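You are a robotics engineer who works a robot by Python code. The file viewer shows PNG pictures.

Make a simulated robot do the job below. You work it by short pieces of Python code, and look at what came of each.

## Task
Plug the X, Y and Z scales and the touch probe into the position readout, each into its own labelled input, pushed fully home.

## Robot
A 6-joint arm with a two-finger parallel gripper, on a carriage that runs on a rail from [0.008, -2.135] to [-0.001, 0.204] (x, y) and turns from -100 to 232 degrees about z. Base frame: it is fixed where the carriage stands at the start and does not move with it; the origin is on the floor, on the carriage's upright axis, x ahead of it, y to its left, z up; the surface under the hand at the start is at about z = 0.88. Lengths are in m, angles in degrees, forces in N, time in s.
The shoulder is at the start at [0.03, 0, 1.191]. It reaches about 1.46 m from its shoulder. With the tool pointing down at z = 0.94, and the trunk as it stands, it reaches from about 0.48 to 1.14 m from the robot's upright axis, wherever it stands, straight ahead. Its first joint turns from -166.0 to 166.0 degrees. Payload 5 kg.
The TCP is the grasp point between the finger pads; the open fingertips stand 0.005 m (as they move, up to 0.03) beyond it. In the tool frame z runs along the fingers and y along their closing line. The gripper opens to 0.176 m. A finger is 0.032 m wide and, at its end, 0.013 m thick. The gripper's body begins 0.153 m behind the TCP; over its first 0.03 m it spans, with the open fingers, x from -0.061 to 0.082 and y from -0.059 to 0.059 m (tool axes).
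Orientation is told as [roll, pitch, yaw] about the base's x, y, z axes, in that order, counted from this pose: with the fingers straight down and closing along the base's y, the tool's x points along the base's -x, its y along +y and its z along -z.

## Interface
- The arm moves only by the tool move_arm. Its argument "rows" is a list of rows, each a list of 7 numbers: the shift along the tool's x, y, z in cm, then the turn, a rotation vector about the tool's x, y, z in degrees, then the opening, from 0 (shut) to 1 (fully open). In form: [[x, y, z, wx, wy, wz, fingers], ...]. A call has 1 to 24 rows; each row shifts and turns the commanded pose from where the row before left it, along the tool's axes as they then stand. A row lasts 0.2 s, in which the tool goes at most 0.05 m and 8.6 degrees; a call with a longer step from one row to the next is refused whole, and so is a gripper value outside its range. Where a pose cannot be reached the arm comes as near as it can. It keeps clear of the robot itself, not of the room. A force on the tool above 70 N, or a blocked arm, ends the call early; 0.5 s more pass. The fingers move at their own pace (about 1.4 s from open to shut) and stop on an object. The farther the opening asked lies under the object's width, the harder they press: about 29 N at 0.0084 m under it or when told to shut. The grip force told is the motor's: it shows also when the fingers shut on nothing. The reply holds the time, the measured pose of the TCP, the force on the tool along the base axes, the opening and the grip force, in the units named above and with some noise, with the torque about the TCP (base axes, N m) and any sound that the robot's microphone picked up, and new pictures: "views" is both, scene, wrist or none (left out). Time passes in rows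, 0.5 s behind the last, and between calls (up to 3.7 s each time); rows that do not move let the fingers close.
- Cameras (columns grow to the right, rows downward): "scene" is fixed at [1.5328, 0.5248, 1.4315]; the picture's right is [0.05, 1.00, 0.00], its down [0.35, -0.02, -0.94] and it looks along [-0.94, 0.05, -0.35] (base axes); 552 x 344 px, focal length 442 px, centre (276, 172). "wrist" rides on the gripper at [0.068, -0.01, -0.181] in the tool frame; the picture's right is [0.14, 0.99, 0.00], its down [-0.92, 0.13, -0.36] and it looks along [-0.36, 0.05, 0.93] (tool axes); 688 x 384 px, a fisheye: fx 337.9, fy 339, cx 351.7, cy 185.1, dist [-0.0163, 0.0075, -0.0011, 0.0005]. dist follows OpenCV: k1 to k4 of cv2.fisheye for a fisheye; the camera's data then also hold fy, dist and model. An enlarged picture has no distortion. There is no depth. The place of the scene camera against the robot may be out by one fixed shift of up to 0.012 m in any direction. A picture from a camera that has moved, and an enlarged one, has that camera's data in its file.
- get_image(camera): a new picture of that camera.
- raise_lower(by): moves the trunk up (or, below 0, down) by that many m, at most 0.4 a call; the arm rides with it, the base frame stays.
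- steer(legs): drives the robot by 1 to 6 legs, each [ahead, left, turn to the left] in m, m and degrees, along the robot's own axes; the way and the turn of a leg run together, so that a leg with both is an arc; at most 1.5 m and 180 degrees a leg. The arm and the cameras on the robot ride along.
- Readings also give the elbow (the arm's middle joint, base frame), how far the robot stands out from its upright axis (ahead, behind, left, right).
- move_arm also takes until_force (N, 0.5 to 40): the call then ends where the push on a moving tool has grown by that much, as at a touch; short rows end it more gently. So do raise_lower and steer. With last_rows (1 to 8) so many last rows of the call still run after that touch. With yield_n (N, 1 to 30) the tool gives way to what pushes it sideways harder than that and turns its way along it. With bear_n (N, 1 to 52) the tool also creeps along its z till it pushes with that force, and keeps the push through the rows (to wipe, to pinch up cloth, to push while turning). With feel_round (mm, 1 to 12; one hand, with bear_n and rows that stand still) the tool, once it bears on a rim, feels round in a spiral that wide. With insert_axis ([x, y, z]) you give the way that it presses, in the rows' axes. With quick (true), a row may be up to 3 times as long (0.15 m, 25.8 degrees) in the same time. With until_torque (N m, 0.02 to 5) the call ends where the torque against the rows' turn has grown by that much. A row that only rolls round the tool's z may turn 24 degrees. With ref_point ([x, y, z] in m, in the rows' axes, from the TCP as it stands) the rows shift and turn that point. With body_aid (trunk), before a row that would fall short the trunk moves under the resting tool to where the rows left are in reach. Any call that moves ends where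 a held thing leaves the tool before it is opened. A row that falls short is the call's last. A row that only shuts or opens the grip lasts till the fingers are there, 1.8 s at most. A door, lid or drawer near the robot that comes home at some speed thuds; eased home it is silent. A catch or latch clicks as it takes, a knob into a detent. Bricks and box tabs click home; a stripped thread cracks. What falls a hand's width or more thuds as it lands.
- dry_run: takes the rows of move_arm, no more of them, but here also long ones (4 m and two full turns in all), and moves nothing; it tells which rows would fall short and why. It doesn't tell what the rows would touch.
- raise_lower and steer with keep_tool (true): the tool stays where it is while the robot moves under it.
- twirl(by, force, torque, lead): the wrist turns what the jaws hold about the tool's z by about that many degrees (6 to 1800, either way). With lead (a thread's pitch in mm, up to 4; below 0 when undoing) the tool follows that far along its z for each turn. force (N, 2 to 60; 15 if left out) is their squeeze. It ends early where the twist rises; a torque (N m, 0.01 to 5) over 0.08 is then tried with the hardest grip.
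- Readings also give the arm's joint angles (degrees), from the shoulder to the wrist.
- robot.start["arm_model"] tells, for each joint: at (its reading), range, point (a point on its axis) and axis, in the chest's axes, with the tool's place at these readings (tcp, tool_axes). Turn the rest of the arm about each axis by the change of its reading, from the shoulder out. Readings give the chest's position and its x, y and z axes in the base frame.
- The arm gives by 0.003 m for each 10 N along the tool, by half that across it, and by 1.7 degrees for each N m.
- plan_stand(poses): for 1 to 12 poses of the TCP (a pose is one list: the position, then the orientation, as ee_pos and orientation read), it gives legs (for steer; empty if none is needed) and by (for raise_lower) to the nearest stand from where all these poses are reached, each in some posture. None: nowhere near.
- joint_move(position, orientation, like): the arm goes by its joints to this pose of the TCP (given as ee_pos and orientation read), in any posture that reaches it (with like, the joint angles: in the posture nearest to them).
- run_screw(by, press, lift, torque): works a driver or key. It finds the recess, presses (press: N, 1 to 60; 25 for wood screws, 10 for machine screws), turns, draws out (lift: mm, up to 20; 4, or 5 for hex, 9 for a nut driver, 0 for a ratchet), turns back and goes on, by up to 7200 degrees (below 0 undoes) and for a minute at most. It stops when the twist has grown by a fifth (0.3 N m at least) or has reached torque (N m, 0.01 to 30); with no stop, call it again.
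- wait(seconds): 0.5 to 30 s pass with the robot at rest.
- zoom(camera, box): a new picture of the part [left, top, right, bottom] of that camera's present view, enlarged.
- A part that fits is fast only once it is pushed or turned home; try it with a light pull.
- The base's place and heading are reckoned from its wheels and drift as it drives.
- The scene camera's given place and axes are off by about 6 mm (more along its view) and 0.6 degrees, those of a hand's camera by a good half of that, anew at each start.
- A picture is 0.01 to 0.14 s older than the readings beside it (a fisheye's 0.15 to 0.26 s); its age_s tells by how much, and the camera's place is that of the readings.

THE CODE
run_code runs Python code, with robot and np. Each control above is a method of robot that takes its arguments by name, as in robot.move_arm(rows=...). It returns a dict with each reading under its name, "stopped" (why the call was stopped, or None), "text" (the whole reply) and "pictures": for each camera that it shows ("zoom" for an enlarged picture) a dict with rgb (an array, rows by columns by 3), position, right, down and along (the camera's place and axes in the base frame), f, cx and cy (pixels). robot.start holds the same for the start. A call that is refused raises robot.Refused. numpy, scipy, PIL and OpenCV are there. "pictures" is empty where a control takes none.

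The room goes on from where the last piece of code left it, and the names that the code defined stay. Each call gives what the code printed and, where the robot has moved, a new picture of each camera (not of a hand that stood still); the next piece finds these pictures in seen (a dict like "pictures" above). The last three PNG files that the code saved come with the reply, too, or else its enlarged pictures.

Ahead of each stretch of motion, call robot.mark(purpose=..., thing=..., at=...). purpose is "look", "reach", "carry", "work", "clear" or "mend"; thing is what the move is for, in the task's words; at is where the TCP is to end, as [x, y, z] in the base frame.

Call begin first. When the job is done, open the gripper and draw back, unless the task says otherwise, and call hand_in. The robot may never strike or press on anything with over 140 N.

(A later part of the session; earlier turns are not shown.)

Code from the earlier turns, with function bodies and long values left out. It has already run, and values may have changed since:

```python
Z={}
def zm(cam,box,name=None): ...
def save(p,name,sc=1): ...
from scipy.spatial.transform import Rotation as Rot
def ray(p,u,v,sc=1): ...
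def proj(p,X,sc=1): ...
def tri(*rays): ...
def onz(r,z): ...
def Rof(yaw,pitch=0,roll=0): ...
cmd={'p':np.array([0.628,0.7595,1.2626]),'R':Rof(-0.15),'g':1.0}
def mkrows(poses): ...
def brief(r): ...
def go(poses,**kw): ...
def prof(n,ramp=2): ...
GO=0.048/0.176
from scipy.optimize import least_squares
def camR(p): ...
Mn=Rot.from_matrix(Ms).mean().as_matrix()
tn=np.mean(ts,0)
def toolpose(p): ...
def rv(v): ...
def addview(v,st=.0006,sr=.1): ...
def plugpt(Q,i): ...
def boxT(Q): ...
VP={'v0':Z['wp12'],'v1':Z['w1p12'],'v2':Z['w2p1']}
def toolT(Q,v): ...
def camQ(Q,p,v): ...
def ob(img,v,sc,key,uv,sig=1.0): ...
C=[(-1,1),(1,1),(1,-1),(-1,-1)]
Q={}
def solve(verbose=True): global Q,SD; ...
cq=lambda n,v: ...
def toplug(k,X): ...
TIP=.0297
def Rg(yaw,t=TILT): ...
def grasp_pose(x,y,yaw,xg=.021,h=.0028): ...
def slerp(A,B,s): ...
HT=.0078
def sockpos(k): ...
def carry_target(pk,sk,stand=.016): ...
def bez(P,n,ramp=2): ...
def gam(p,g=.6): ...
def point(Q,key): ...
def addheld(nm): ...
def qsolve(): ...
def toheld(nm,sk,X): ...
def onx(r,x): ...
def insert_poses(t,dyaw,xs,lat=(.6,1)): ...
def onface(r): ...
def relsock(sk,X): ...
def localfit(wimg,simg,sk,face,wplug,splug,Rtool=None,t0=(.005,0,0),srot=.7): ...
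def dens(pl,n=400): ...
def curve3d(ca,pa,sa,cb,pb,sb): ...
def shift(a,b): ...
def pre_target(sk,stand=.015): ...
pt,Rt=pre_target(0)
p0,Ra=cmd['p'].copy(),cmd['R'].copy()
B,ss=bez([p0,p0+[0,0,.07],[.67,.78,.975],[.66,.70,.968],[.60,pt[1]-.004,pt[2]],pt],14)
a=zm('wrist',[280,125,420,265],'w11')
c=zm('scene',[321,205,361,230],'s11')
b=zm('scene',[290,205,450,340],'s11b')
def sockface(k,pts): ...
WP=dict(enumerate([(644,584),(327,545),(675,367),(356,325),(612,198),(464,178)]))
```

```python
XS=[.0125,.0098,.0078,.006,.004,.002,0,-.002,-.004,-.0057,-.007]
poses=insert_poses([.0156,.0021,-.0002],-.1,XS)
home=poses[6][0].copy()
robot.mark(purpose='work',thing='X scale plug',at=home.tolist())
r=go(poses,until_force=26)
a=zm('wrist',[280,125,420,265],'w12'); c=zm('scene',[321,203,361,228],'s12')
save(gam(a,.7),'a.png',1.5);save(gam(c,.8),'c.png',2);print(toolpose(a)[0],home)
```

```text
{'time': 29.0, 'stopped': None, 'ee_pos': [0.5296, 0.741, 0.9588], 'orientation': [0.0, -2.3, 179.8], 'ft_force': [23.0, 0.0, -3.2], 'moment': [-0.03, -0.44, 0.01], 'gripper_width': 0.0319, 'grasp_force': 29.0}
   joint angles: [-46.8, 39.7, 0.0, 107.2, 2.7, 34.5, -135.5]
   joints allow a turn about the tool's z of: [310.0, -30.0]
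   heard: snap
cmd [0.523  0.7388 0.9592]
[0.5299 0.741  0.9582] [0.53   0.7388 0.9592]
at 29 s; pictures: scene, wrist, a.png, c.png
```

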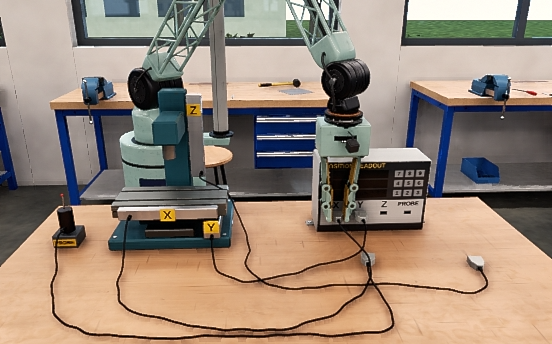

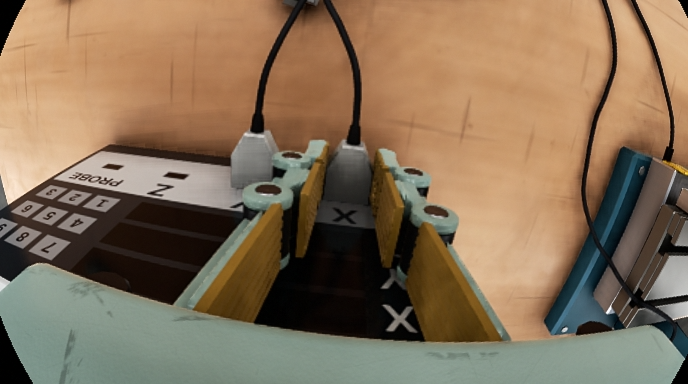

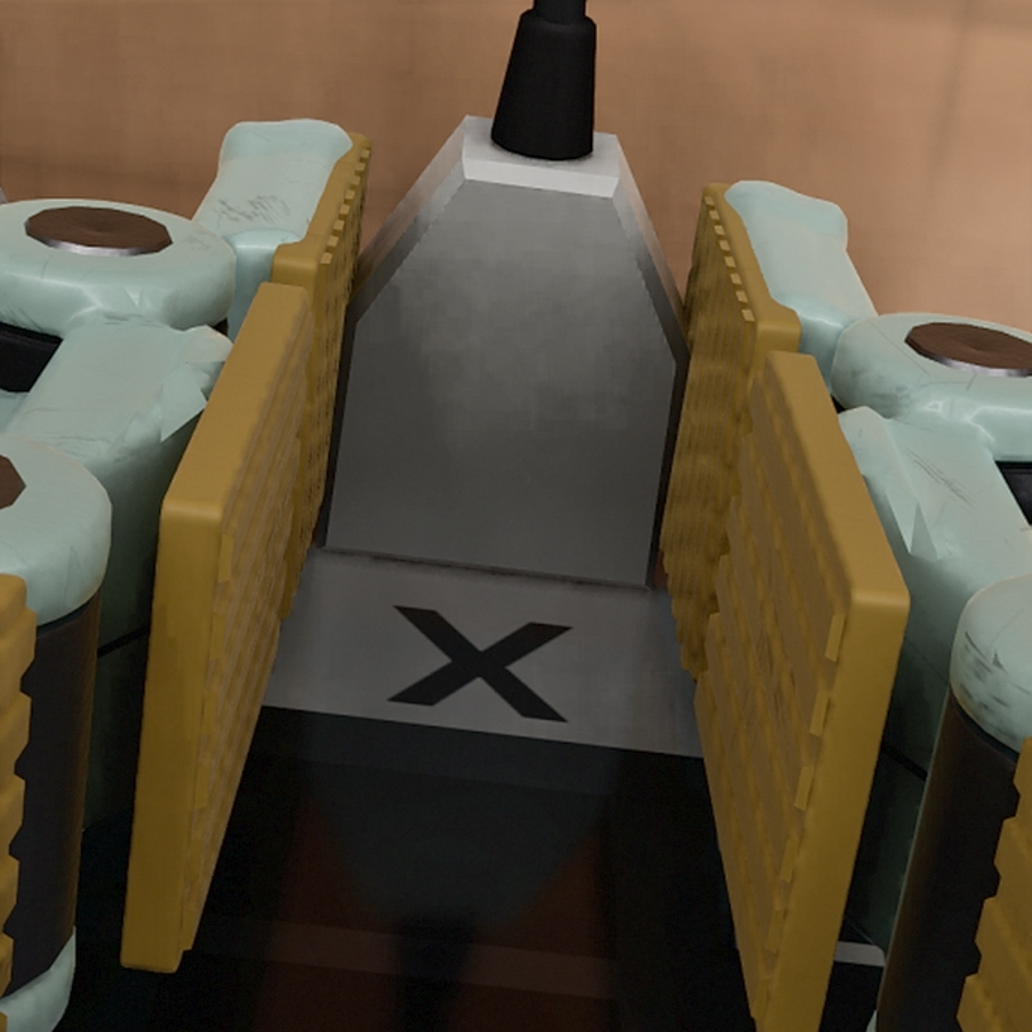

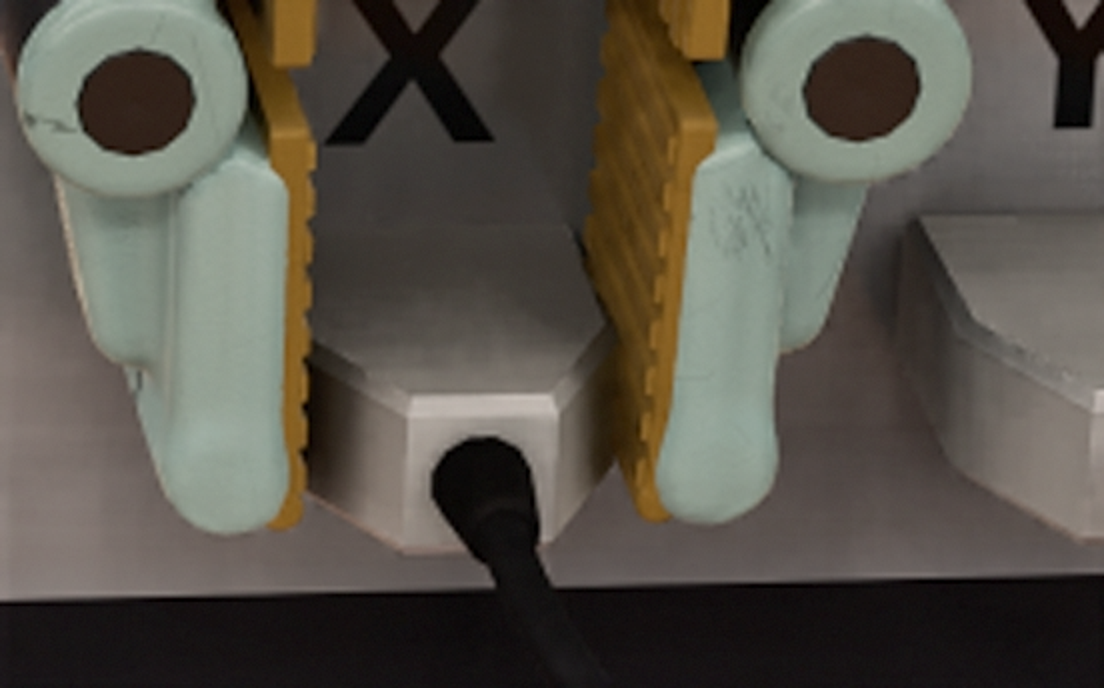

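```python
robot.mark(purpose='work',thing='X scale plug',at=home.tolist())
r=go([(home+[d,0,0],cmd['R'],0.0) for d in(-.004,-.001,.0011,.0011,.0011)])
a=zm('wrist',[280,125,420,265],'w13');save(gam(a,.7),'a.png',1.5)
c=zm('scene',[320,215,430,295],'s13');save(c,'c.png',2)
b=zm('wrist',[255,0,375,50],'w13b');save(b,'b.png',1.5)
print(shift(Z['sp4'],zm('scene',[445,242,505,280])))
```

```text
{'time': 30.1, 'stopped': None, 'ee_pos': [0.53, 0.7411, 0.9584], 'orientation': [0.3, -3.1, 179.9], 'ft_force': [-3.9, 1.3, -2.5], 'moment': [0.03, 0.05, -0.05], 'gripper_width': 0.0319, 'grasp_force': 29.0}
   mean force: [-3.71, 0.89, -2.83]
   joint angles: [-46.4, 40.1, 0.0, 106.4, 3.7, 35.8, -136.7]
   joints allow a turn about the tool's z of: [310.0, -30.0]
cmd [0.5311 0.7388 0.9592]
((-0.20986248905484217, 0.005747994365378872), 0.0008004718570947084)
at 30 s; pictures: scene, wrist, a.png, c.png, b.png
```

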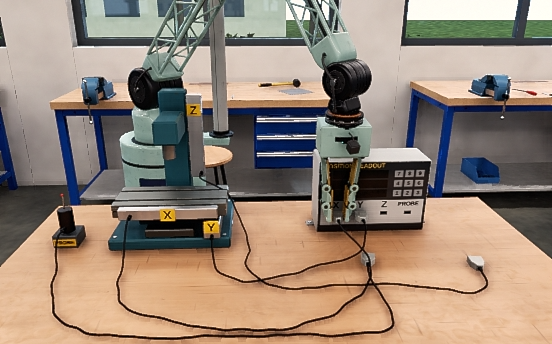

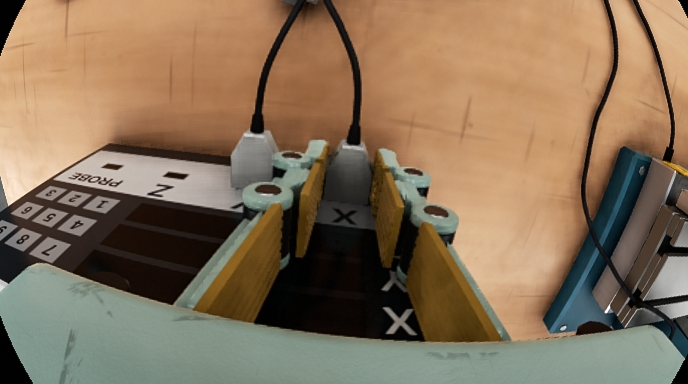

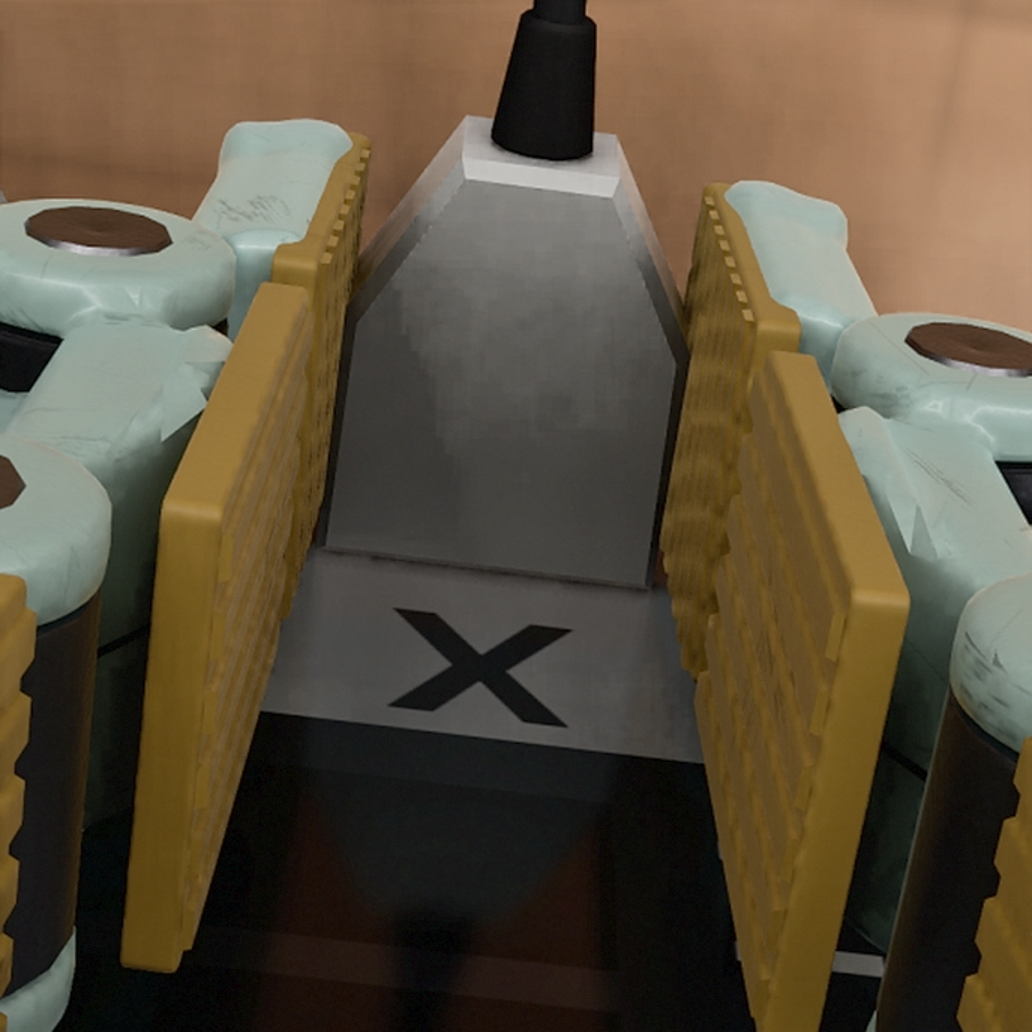

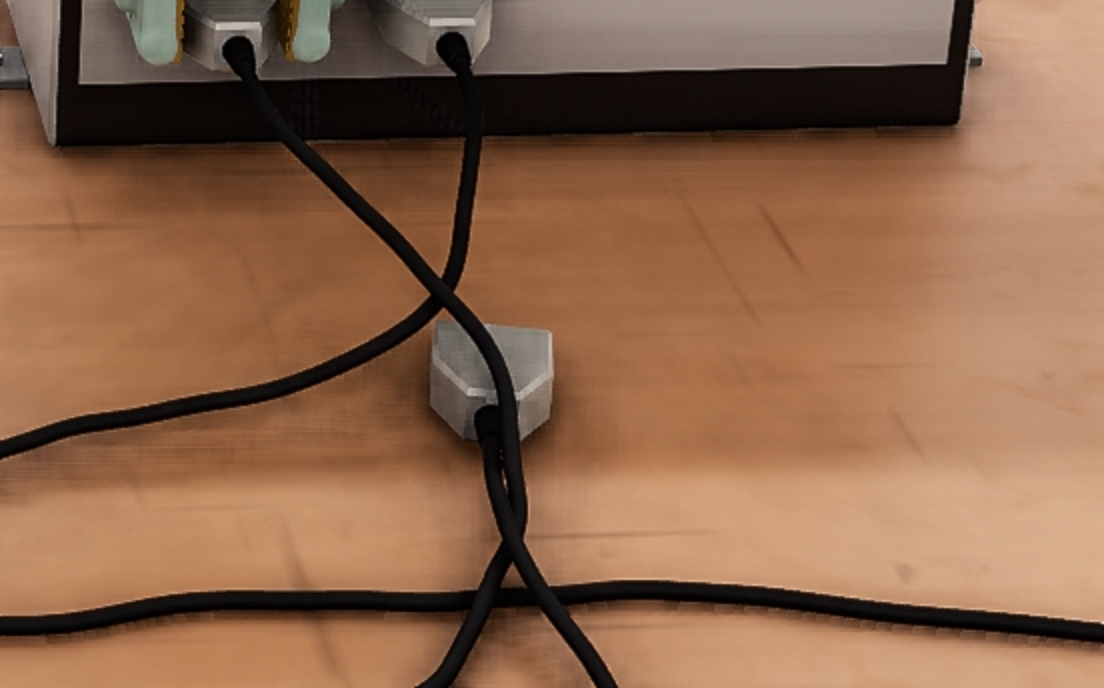

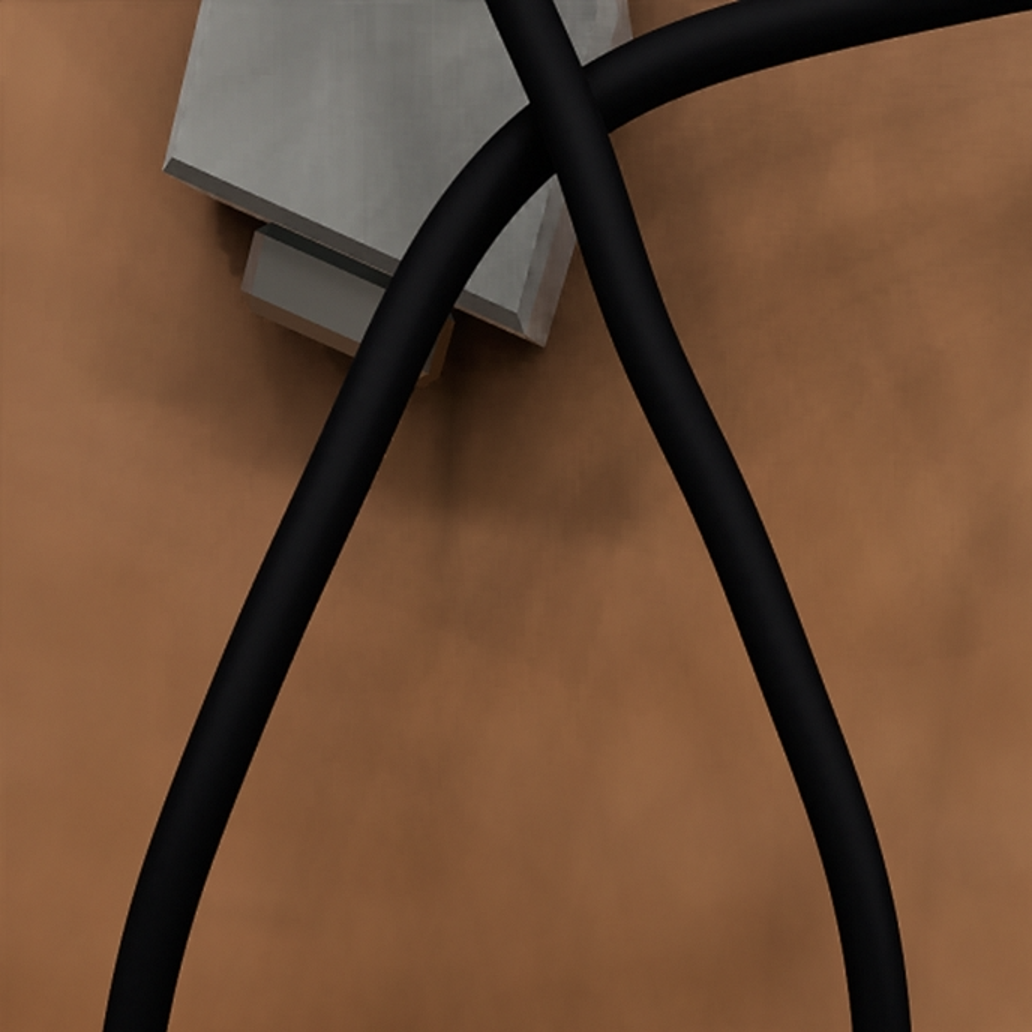

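```python
c=zm('scene',[348,240,392,272],'s13b');save(gam(c,.8),'c.png',2)
b=zm('scene',[350,258,400,295],'s13c');save(gam(b,.5),'b.png',2)
```

```text
at 30 s; pictures: c.png, b.png
```

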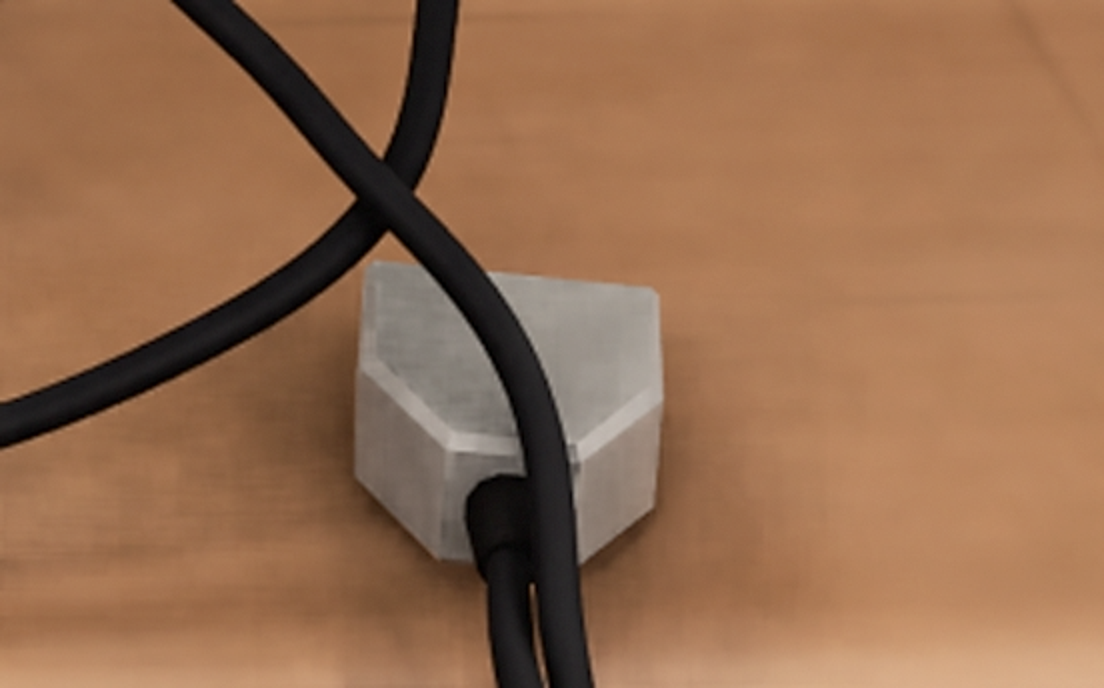

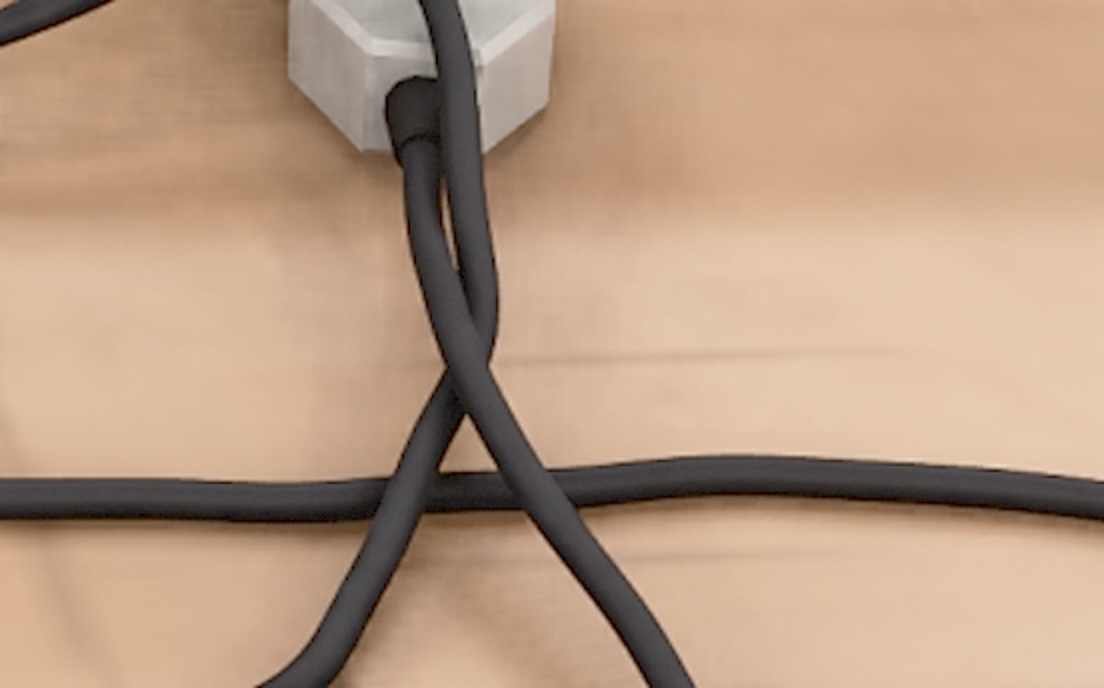

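```python
def fitplug(obs,x0,srot=(3,10,30)):
    def f(x):
        R=Rot.from_euler('xyz',x[3:],degrees=True).as_matrix()
        return np.concatenate([proj(c,x[:3]+R@(plugpt(Q,i)+[0,0,HT] if np.isscalar(i) else np.array(i)))-np.array(uv)/sc for c,sc,d in obs for i,uv in d.items()]+[x[3:]/np.array(srot)])
    s=least_squares(f,x0,x_scale='jac');sd=np.sqrt(np.diag(np.linalg.inv(s.jac.T@s.jac)));print('plug',s.x,sd,'rms',np.sqrt((s.fun**2).mean()))
    return s.x[:3],Rot.from_euler('xyz',s.x[3:],degrees=True).as_matrix(),s.x[3:]
SP2={0:(376,263),1:(649,288),2:(375,356),3:(649,385),4:(451,432),5:(574,444)}
f2,R2,e2=fitplug([(cq('s13b','s'),2,SP2),(cq('w13b','w'),1.5,{0:(518,312),1:(172,157)})],[.643,.797,.888,0,0,-10])
XL=curve3d(cq('w13b','w'),[(880,1025),(835,800),(760,600),(670,400),(597,200),(567,115),(520,3)],1.5,cq('s13','s'),[(250,85),(270,115),(300,150),(350,198),(400,246),(443,295),(475,330),(497,365),(508,410),(512,460)],2)
for X in XL: print(R2.T@(X-f2)*1000)
YL=curve3d(cq('w13b','w'),[(135,1025),(205,800),(285,600),(375,400),(420,300),(480,205),(560,125),(650,68),(750,33),(850,12)],1.5,cq('s13','s'),[(465,75),(472,110),(468,170),(462,230),(455,270),(440,297),(415,322),(380,345),(330,370),(270,390),(200,404),(100,421),(0,448)],2)
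for X in YL: print(R2.T@(X-f2)*1000)
```

```text
plug [  0.6411   0.7967   0.8875   0.32    -2.8619 -13.8343] [0.0001 0.0001 0.0002 0.4319 0.3604 0.1846] rms 0.8995717770247145
(880, 1025) [0.5898 0.7444 0.9323] [0.04, 0.04]
(835, 800) [0.6055 0.7501 0.9295] [0.04, 0.04]
(760, 600) [0.6186 0.7578 0.9256] [0.03, 0.03]
(670, 400) [0.6314 0.7665 0.9204] [0.0, 0.0]
(597, 200) [0.6442 0.7738 0.9157] [0.04, 0.04]
(567, 115) [0.6496 0.7768 0.9135] [0.01, 0.01]
(520, 3) [0.6568 0.7814 0.9099] [0.01, 0.01]
[-35.0288 -62.81    46.9377]
[-21.3087 -53.4784  43.4337]
[-10.609  -42.9663  38.8941]
[ -0.5344 -31.4638  33.1161]
[  9.8917 -21.3307  27.8437]
[ 14.329  -17.1404  25.3947]
[ 20.0158 -10.9677  21.496 ]
(135, 1025) [0.5816 0.803  0.9311] [0.16, 0.16]
(205, 800) [0.599  0.7983 0.9307] [0.02, 0.02]
(285, 600) [0.6137 0.7941 0.9243] [0.01, 0.01]
(375, 400) [0.6287 0.7895 0.9162] [0.03, 0.03]
(420, 300) [0.6361 0.7869 0.9139] [0.03, 0.03]
(480, 205) [0.6433 0.7832 0.911 ] [0.0, 0.0]
(560, 125) [0.6498 0.778  0.908 ] [0.04, 0.04]
(650, 68) [0.6549 0.7716 0.905 ] [0.07, 0.07]
(750, 33) [0.6587 0.7644 0.9026] [0.03, 0.03]
(850, 12) [0.6616 0.7569 0.9   ] [0.0, 0.0]
[-57.0755  -7.8312  46.5198]
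[-39.0817  -8.3081  45.3014]
[-24.107   -8.8303  38.131 ]
[-8.8777 -9.7837 29.2644]
[ -1.2    -10.5912  26.6113]
[  6.5591 -12.416   23.2683]
[ 13.96   -15.9915  19.9498]
[ 20.2797 -20.9454  16.6654]
[ 25.5339 -27.0341  14.0144]
[ 30.0322 -33.6348  11.1711]
at 30 s; pictures: none, as the robot has not moved
```

```python
p0=home+[-.0003,0,-.0004];Ra=cmd['R'].copy()
robot.mark(purpose='clear',thing='X scale plug',at=p0.tolist())
r=go([(p0,Ra,0.0),(p0,Ra,GO)])
Ry2=rv([0,0,e2[2]])
def p2pose(xg,yg,ztip,t=0.,yaw=None):
    R=Rg(e2[2] if yaw is None else yaw,t);tip=np.r_[f2[:2],ztip]+Ry2@np.array([xg,yg,0]);return tip-R[:,2]*TIP,R
ph,Rh=p2pose(.012,.042,.928)
B,ss=bez([p0,p0+[.004,0,.045],p0+[.03,0,.045],ph+[-.01,-.005,.05],ph],10,2);print(B)
robot.mark(purpose='reach',thing='touch probe plug',at=ph.tolist())
r=go([(q,slerp(Ra,Rh,np.clip((s-.2)/.7,0,1)),GO) for q,s in zip(B,ss)])
a=zm('wrist',[330,40,500,220],'w14'); c=zm('scene',[320,200,440,285],'s14')
save(gam(a,.8),'a.png',1.5);save(c,'c.png',2);print(toolpose(a)[0])
```

```text
{'time': 31.2, 'stopped': None, 'ee_pos': [0.5302, 0.7397, 0.9582], 'orientation': [0.2, -3.1, 179.8], 'ft_force': [0.3, -1.5, -0.1], 'moment': [-0.05, 0.01, -0.01], 'gripper_width': 0.0481, 'grasp_force': 0.2}
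   joint angles: [-46.3, 40.1, 0.0, 106.5, 3.8, 35.7, -136.8]
   joints allow a turn about the tool's z of: [310.0, -30.0]
cmd [0.5297 0.7388 0.9588]
[[0.5309 0.7388 0.9671]
 [0.537  0.7404 0.9825]
 [0.5558 0.7501 0.9954]
 [0.5764 0.7641 0.9989]
 [0.5965 0.7794 0.9985]
 [0.6158 0.7952 0.9952]
 [0.6344 0.811  0.9889]
 [0.6515 0.8257 0.9777]
 [0.6603 0.8329 0.9655]
 [0.6628 0.8346 0.9577]]
{'time': 33.7, 'stopped': None, 'ee_pos': [0.6604, 0.8335, 0.9552], 'orientation': [0.1, -0.3, 166.3], 'ft_force': [-0.1, 0.1, -0.5], 'moment': [0.02, -0.02, 0.04], 'gripper_width': 0.0481, 'grasp_force': 0.0}
   joint angles: [-45.3, 49.6, 0.0, 83.6, 0.3, 47.1, -121.4]
   joints allow a turn about the tool's z of: [290.0, -50.0]
cmd [0.6628 0.8346 0.9577]
[0.6623 0.835  0.955 ]
at 34 s; pictures: scene, wrist, a.png, c.png
```

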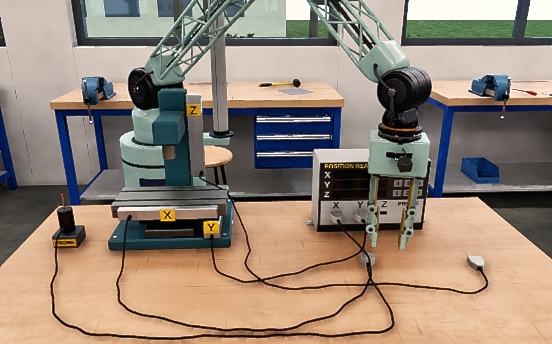

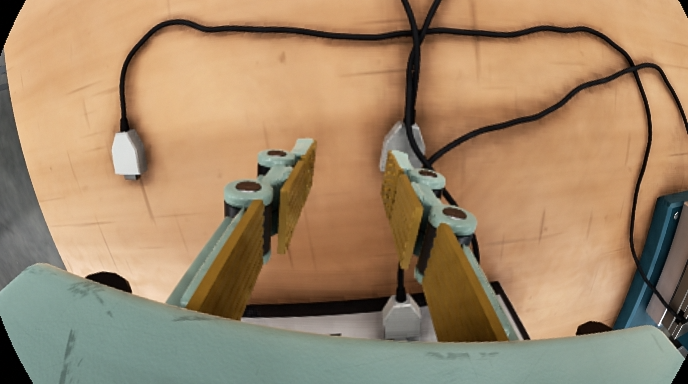

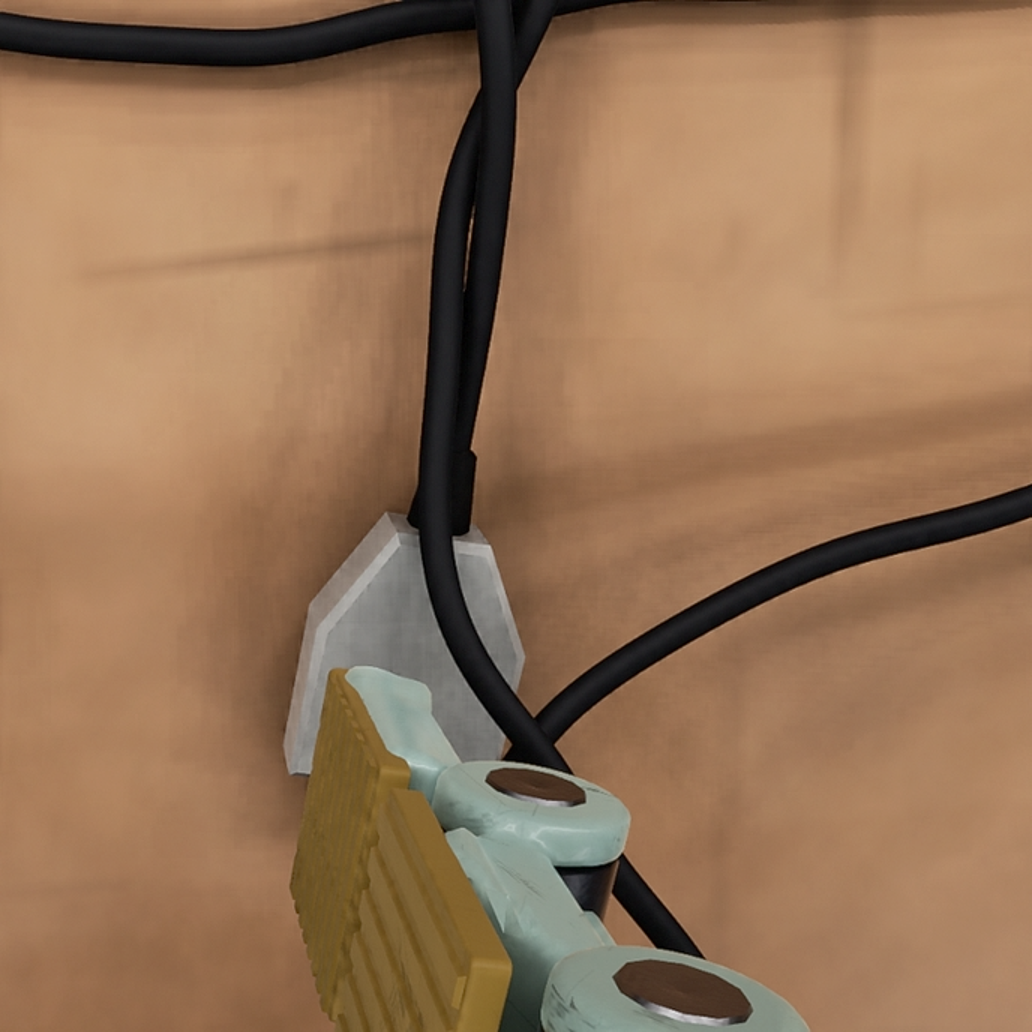

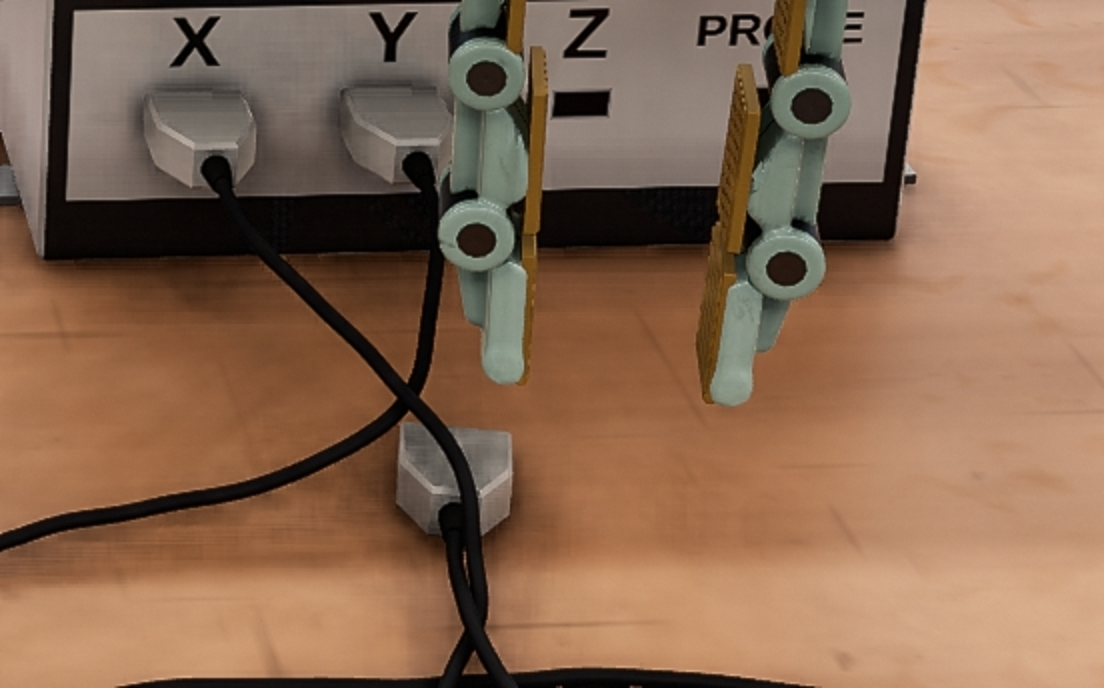

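```python
def wcam(pw,tp,tR):
    R=tR@Mn@rv(Q['w_r']);return dict(position=tp+tR@(tn+Q['w_t']),right=R[:,0],down=R[:,1],along=R[:,2],f=pw['f']*(1+Q['w_f'][0]),cx=pw['cx'],cy=pw['cy'])
# knuckle caps in the tool frame, from view 3
tp3,tR3=toolT(Q,'v3')
def ontoolx(r,tp,tR,x): o,d=r;o=tR.T@(o-tp);d=tR.T@d;return o+d*(x-o[0])/d[0]
CAP=[ontoolx(ray(cq('s3','s'),*uv,2),tp3,tR3,.0173) for uv in((218,290),(769,237))];print(CAP)
def fittool(wimg,wobs,simg,caps):
    p0,R0_=toolpose(Z[wimg]);cs=cq(simg,'s')
    def f(x):
        tp=p0+x[:3]/1000;tR=rv(x[3:])@R0_;cw=wcam(Z[wimg],tp,tR)
        return np.concatenate([proj(cw,X)-np.array(uv)/1.5 for X,uv in wobs]+[(proj(cs,tp+tR@c)-np.array(uv)/2)*2 for c,uv in zip(CAP,caps)]+[x[:3]/1.2,x[3:]/.12])
    s=least_squares(f,np.zeros(6));print('tool',p0+s.x[:3]/1000,s.x,'rms',np.sqrt((s.fun**2).mean()));return p0+s.x[:3]/1000,rv(s.x[3:])@R0_
PP=lambda i:f2+R2@(plugpt(Q,i)+[0,0,HT])
tp,tR=fittool('w14',[(PP(1),(298,772)),(PP(3),(327,632)),(PP(5),(400,545)),(PP(4),(486,555)),(PP(2),(519,660))],'s14',[(476,240),(786,268)])
print(Rot.from_matrix(tR@cmd['R'].T).as_rotvec(degrees=True))
XL=curve3d(wcam(Z['w14'],tp,tR),[(535,745),(500,700),(470,655),(447,600),(436,545),(435,490),(440,400),(447,300),(455,200),(470,130)],1.5,cq('s14','s'),[(340,322),(380,365),(410,398),(440,432),(460,465),(469,500),(472,545),(478,590),(478,620),(462,660)],2)
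for X in XL: print(Ry2.T@(X-f2)*1000)
```

```text
[array([ 0.0173,  0.0422, -0.0155]), array([ 0.0173, -0.0415, -0.0154])]
tool [0.6607 0.8348 0.9553] [-1.5678 -0.1454  0.2387 -0.2293  0.1514 -0.0229] rms 1.098688897271425
[-0.2597  0.3026  0.1068]
(535, 745) [0.6525 0.7783 0.9131] [0.05, 0.05]
(500, 700) [0.6586 0.7825 0.9096] [0.01, 0.01]
(470, 655) [0.6647 0.786  0.9066] [0.04, 0.04]
(447, 600) [0.6722 0.7885 0.9035] [0.02, 0.02]
(436, 545) [0.6796 0.7893 0.9002] [0.03, 0.03]
(435, 490) [0.6871 0.7889 0.8988] [0.0, 0.0]
(440, 400) [0.6989 0.7869 0.894 ] [0.0, 0.0]
(447, 300) [0.7122 0.785  0.8911] [0.0, 0.0]
(455, 200) [0.7249 0.7816 0.8804] [0.0, 0.0]
(470, 130) [0.7338 0.7805 0.8905] [0.48, 0.48]
[ 15.4531 -15.1586  25.6136]
[20.3454 -9.6535 22.1559]
[25.4922 -4.7201 19.1543]
[32.1865 -0.539  15.9659]
[39.1435  1.9859 12.7436]
[46.5671  3.3874 11.2673]
[58.4487  4.3404  6.4847]
[71.789   5.6195  3.5763]
[84.99    5.3895 -7.0715]
[93.8696  6.4638  2.96  ]
at 34 s; pictures: none, as the robot has not moved
```

```python
cmd['p']=tp.copy()
way=[(.011,.042,.921),(.009,.041,.910),(.008,.038,.902),(.008,.031,.8995),(.009,.023,.8995),(.011,.015,.8995),(.013,.008,.8995),(.015,.0025,.8995),(.016,0,.8995)]
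poses=[(*p2pose(*w),GO) for w in way]
robot.mark(purpose='reach',thing='touch probe plug',at=poses[-1][0].tolist())
r=go(poses)
a=zm('wrist',[270,60,450,240],'w15'); c=zm('scene',[335,228,405,278],'s15')
save(gam(a,.8),'a.png',1.5);save(gam(c,.8),'c.png',2);print(toolpose(a)[0])
```

```text
{'time': 35.8, 'stopped': None, 'ee_pos': [0.6589, 0.794, 0.9316], 'orientation': [-0.1, -0.2, 166.2], 'ft_force': [0.3, 0.5, 0.5], 'moment': [-0.01, 0.02, 0.01], 'gripper_width': 0.0481, 'grasp_force': 0.0}
   joint angles: [-43.4, 48.7, 0.0, 89.5, 0.4, 41.8, -123.3]
   joints allow a turn about the tool's z of: [290.0, -50.0]
cmd [0.6566 0.7929 0.9292]
[0.6584 0.7941 0.9311]
at 36 s; pictures: scene, wrist, a.png, c.png
```

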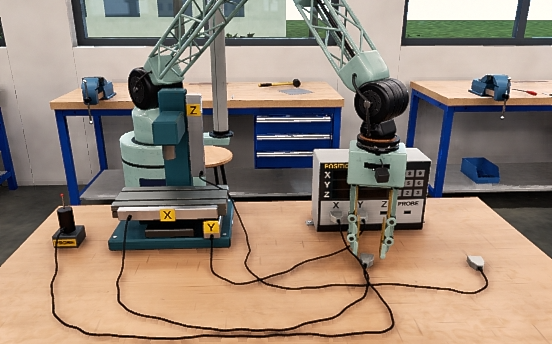

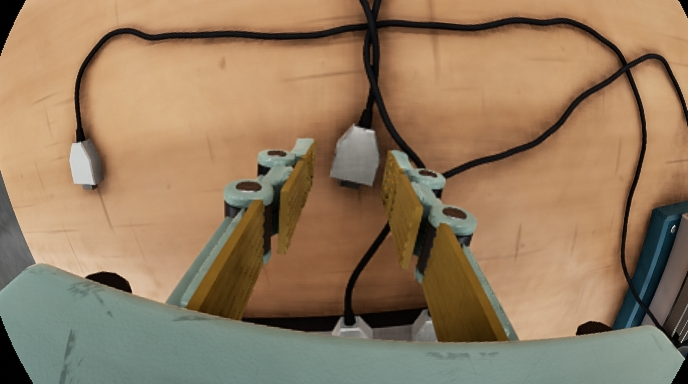

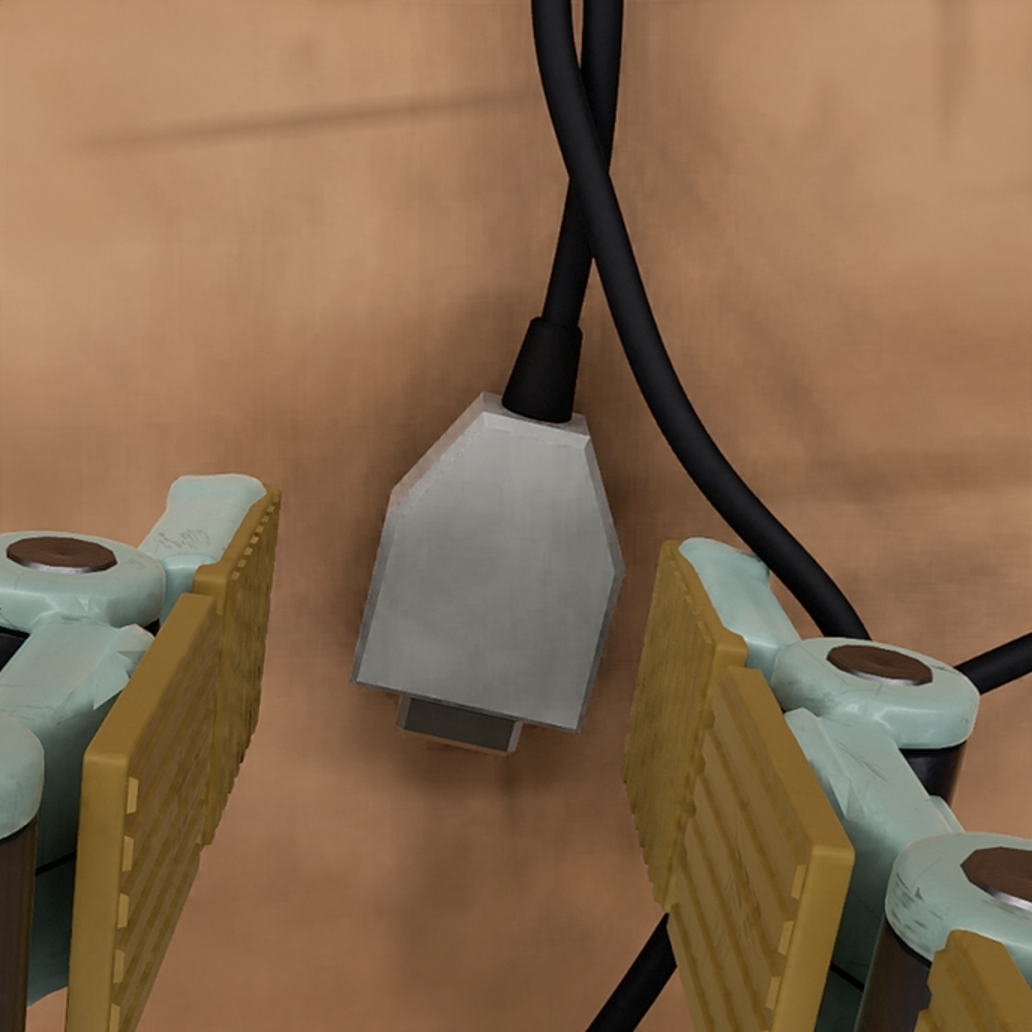

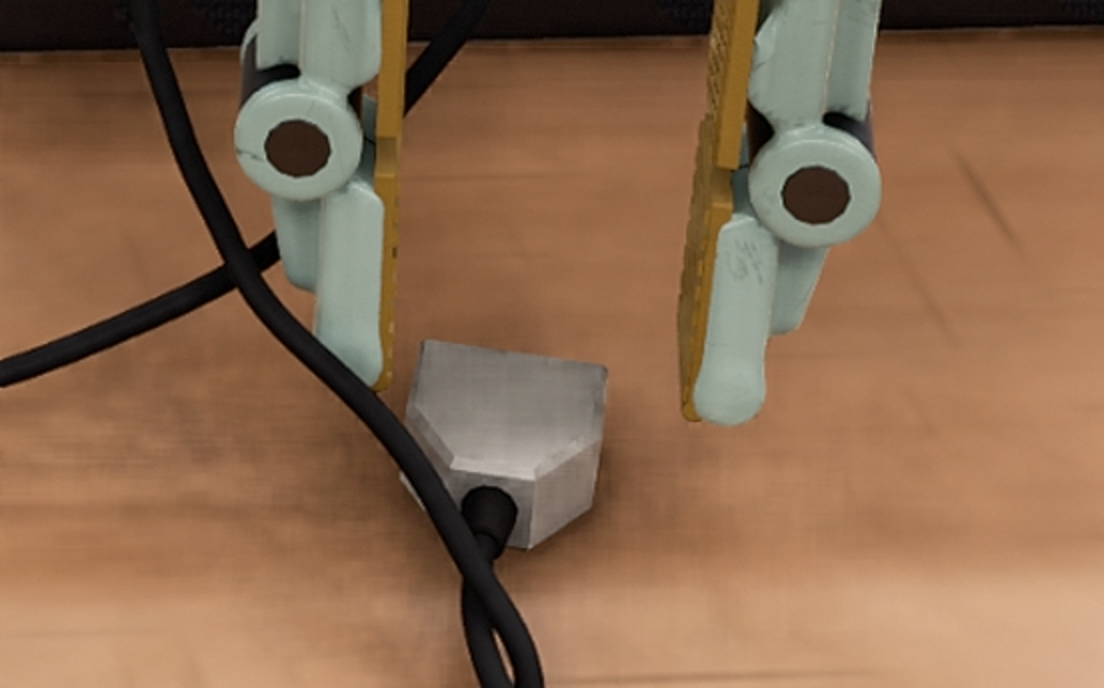

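```python
def fitboth(wimg,wp,simg,sp,caps,x0,srot=(1.5,10,60)):
    p0,R0_=toolpose(Z[wimg]);cs=cq(simg,'s')
    def f(x):
        tp=p0+x[:3]/1000;tR=rv(x[3:6])@R0_;cw=wcam(Z[wimg],tp,tR);R=Rot.from_euler('xyz',x[9:],degrees=True).as_matrix()
        P=lambda i:x[6:9]/1000+R@(plugpt(Q,i)+[0,0,HT])
        return np.concatenate([proj(cw,P(i))-np.array(uv)/1.5 for i,uv in wp.items()]+[proj(cs,P(i))-np.array(uv)/2 for i,uv in sp.items()]+[(proj(cs,tp+tR@c)-np.array(uv)/2)*2 for c,uv in zip(CAP,caps)]+[x[:3]/.8,x[3:6]/.12,x[9:]/np.array(srot),[(x[8]-887.5)/.3]])
    s=least_squares(f,np.r_[np.zeros(6),np.array(x0[:3])*1000,x0[3:]]);x=s.x
    print('tool',p0+x[:3]/1000,'plug',x[6:],'rms',np.sqrt((s.fun**2).mean()))
    return p0+x[:3]/1000,rv(x[3:6])@R0_,x[6:9]/1000,x[9:]
tp,tR,f2,e2=fitboth('w15',dict(enumerate([(574,727),(358,680),(613,577),(397,516),(580,447),(483,424)])),'s15',dict(enumerate([(425,340),(605,367),(416,407),(595,439),(455,458),(534,470)])),[(297,148),(816,194)],[*f2,*e2])
print(cmd['p'],Rot.from_matrix(tR@cmd['R'].T).as_rotvec(degrees=True))
```

```text
tool [0.6584 0.7937 0.9318] plug [644.8978 794.0241 887.3788  -1.5216  -0.4229 -19.0463] rms 1.1514755316953877
[0.6566 0.7929 0.9292] [0.2049 0.153  0.0434]
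at 36 s; pictures: none, as the robot has not moved
```

```python
cmd['p']=np.array([.6585,.7936,.9315])
pg,Rgp=grasp_pose(f2[0],f2[1],e2[2]);Rgp=Rg(e2[2],2.7)
p0,Ra=cmd['p'].copy(),cmd['R'].copy()
poses=[(p0+(pg-p0)*np.array([sx,sx,sz]),slerp(Ra,Rgp,sx),GO) for sx,sz in((.12,.22),(.35,.5),(.68,.75),(.92,.92),(1,1))]
robot.mark(purpose='reach',thing='touch probe plug',at=pg.tolist())
r=go(poses)
a=zm('wrist',[270,80,450,260],'w16'); c=zm('scene',[335,234,405,284],'s16')
save(gam(a,.8),'a.png',1.5);save(gam(c,.8),'c.png',2);print(toolpose(a)[0])
```

```text
{'time': 37.4, 'stopped': None, 'ee_pos': [0.6676, 0.7867, 0.9127], 'orientation': [0.3, -2.8, 160.9], 'ft_force': [-1.1, 0.6, 0.3], 'moment': [-0.01, -0.02, -0.06], 'gripper_width': 0.048, 'grasp_force': 0.0}
   joint angles: [-42.0, 50.6, 0.0, 88.0, 3.2, 43.0, -121.5]
   joints allow a turn about the tool's z of: [290.0, -50.0]
cmd [0.6662 0.7867 0.9122]
[0.6661 0.7863 0.9117]
at 37 s; pictures: scene, wrist, a.png, c.png
```

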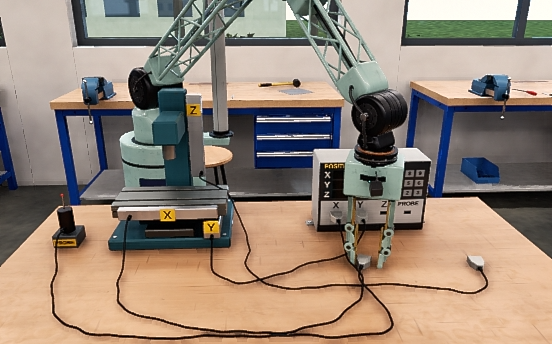

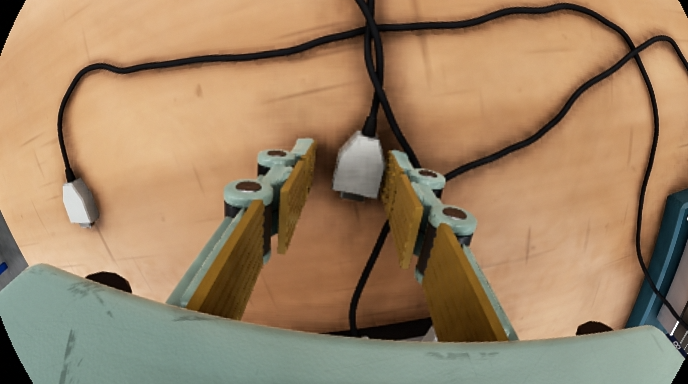

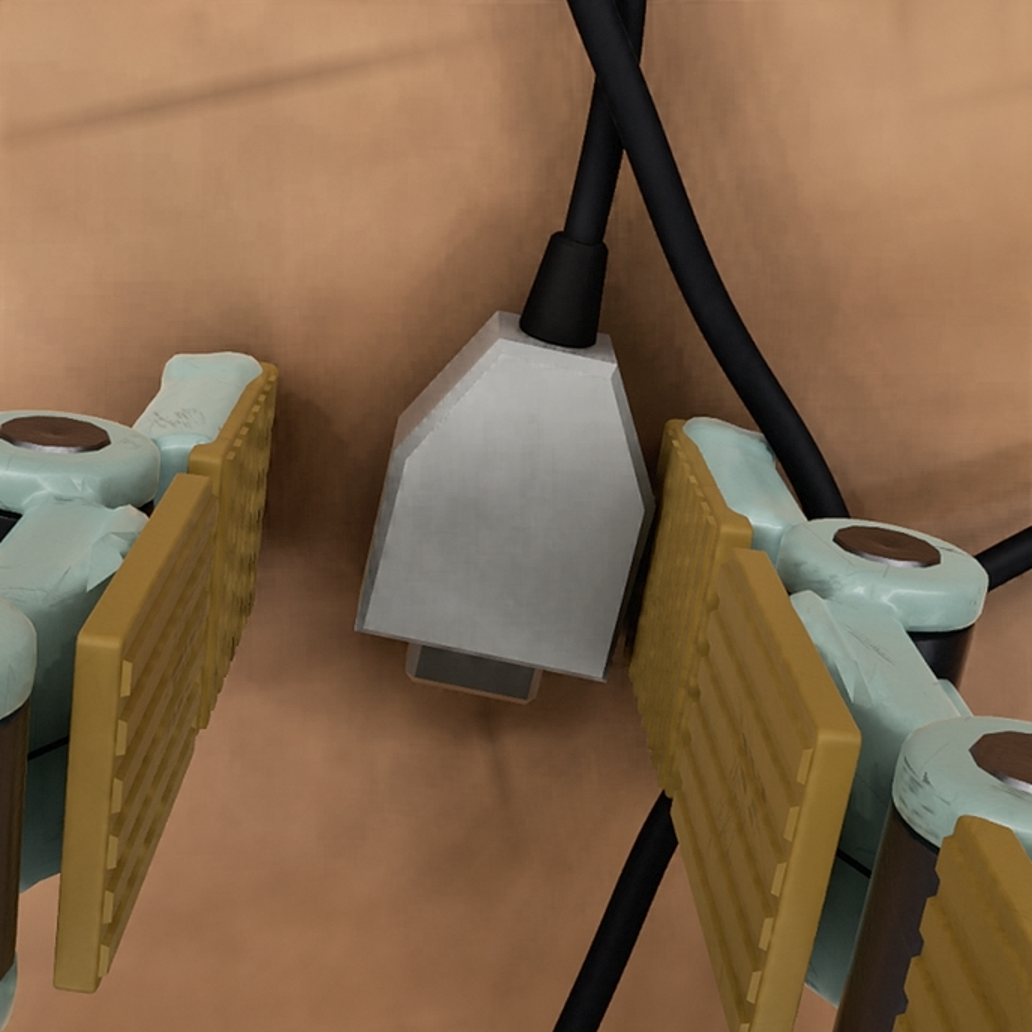

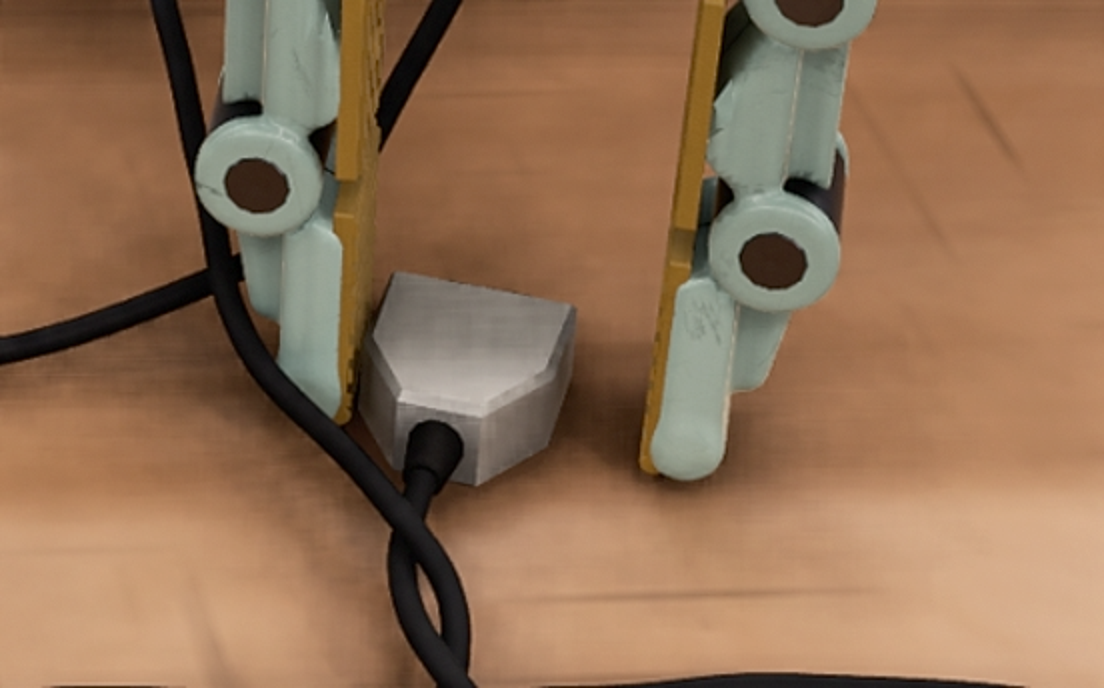

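```python
tp,tR,f2,e2=fitboth('w16',dict(enumerate([(600,676),(364,628),(642,517),(407,463),(609,380),(500,354)])),'s16',dict(enumerate([(396,272),(569,304),(373,334),(546,369),(404,389),(480,402)])),[(256,185),(773,260)],[*f2,*e2],srot=(3,10,60))
print('front face from tip centre, in hand yaw',rv([0,0,-19.05]).T@(f2-(tp+tR[:,2]*TIP))*1000)
```

```text
tool [0.6665 0.7874 0.9126] plug [650.2572 787.3442 887.3316  -0.1771  -1.154  -23.7521] rms 1.099405684830419
front face from tip centre, in hand yaw [-13.9826  -5.1788   4.3861]
at 37 s; pictures: none, as the robot has not moved
```

```python
p0,Ra=cmd['p'].copy(),cmd['R'].copy()
pg=p0+rv([0,0,-19.05])@np.array([.0082,-.0008,0])+[0,0,-.0003];Rgp=Rg(-20,2.4)
robot.mark(purpose='reach',thing='touch probe plug',at=pg.tolist())
r=go([(p0+(pg-p0)*s,slerp(Ra,Rgp,s),GO) for s in(.35,.75,1)])
a=zm('wrist',[270,80,450,260],'w17'); c=zm('scene',[335,234,405,284],'s17')
save(gam(a,.8),'a.png',1.5);save(gam(c,.8),'c.png',2);print(toolpose(a)[0])
```

```text
{'time': 38.3, 'stopped': None, 'ee_pos': [0.6748, 0.7824, 0.9113], 'orientation': [0.3, -2.4, 159.8], 'ft_force': [-0.1, 0.0, 0.4], 'moment': [-0.03, -0.01, -0.04], 'gripper_width': 0.048, 'grasp_force': 0.0}
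   joint angles: [-41.6, 50.8, 0.0, 87.6, 2.9, 42.9, -120.5]
   joints allow a turn about the tool's z of: [290.0, -50.0]
cmd [0.6737 0.7832 0.9119]
[0.6738 0.7849 0.911 ]
at 38 s; pictures: scene, wrist, a.png, c.png
```

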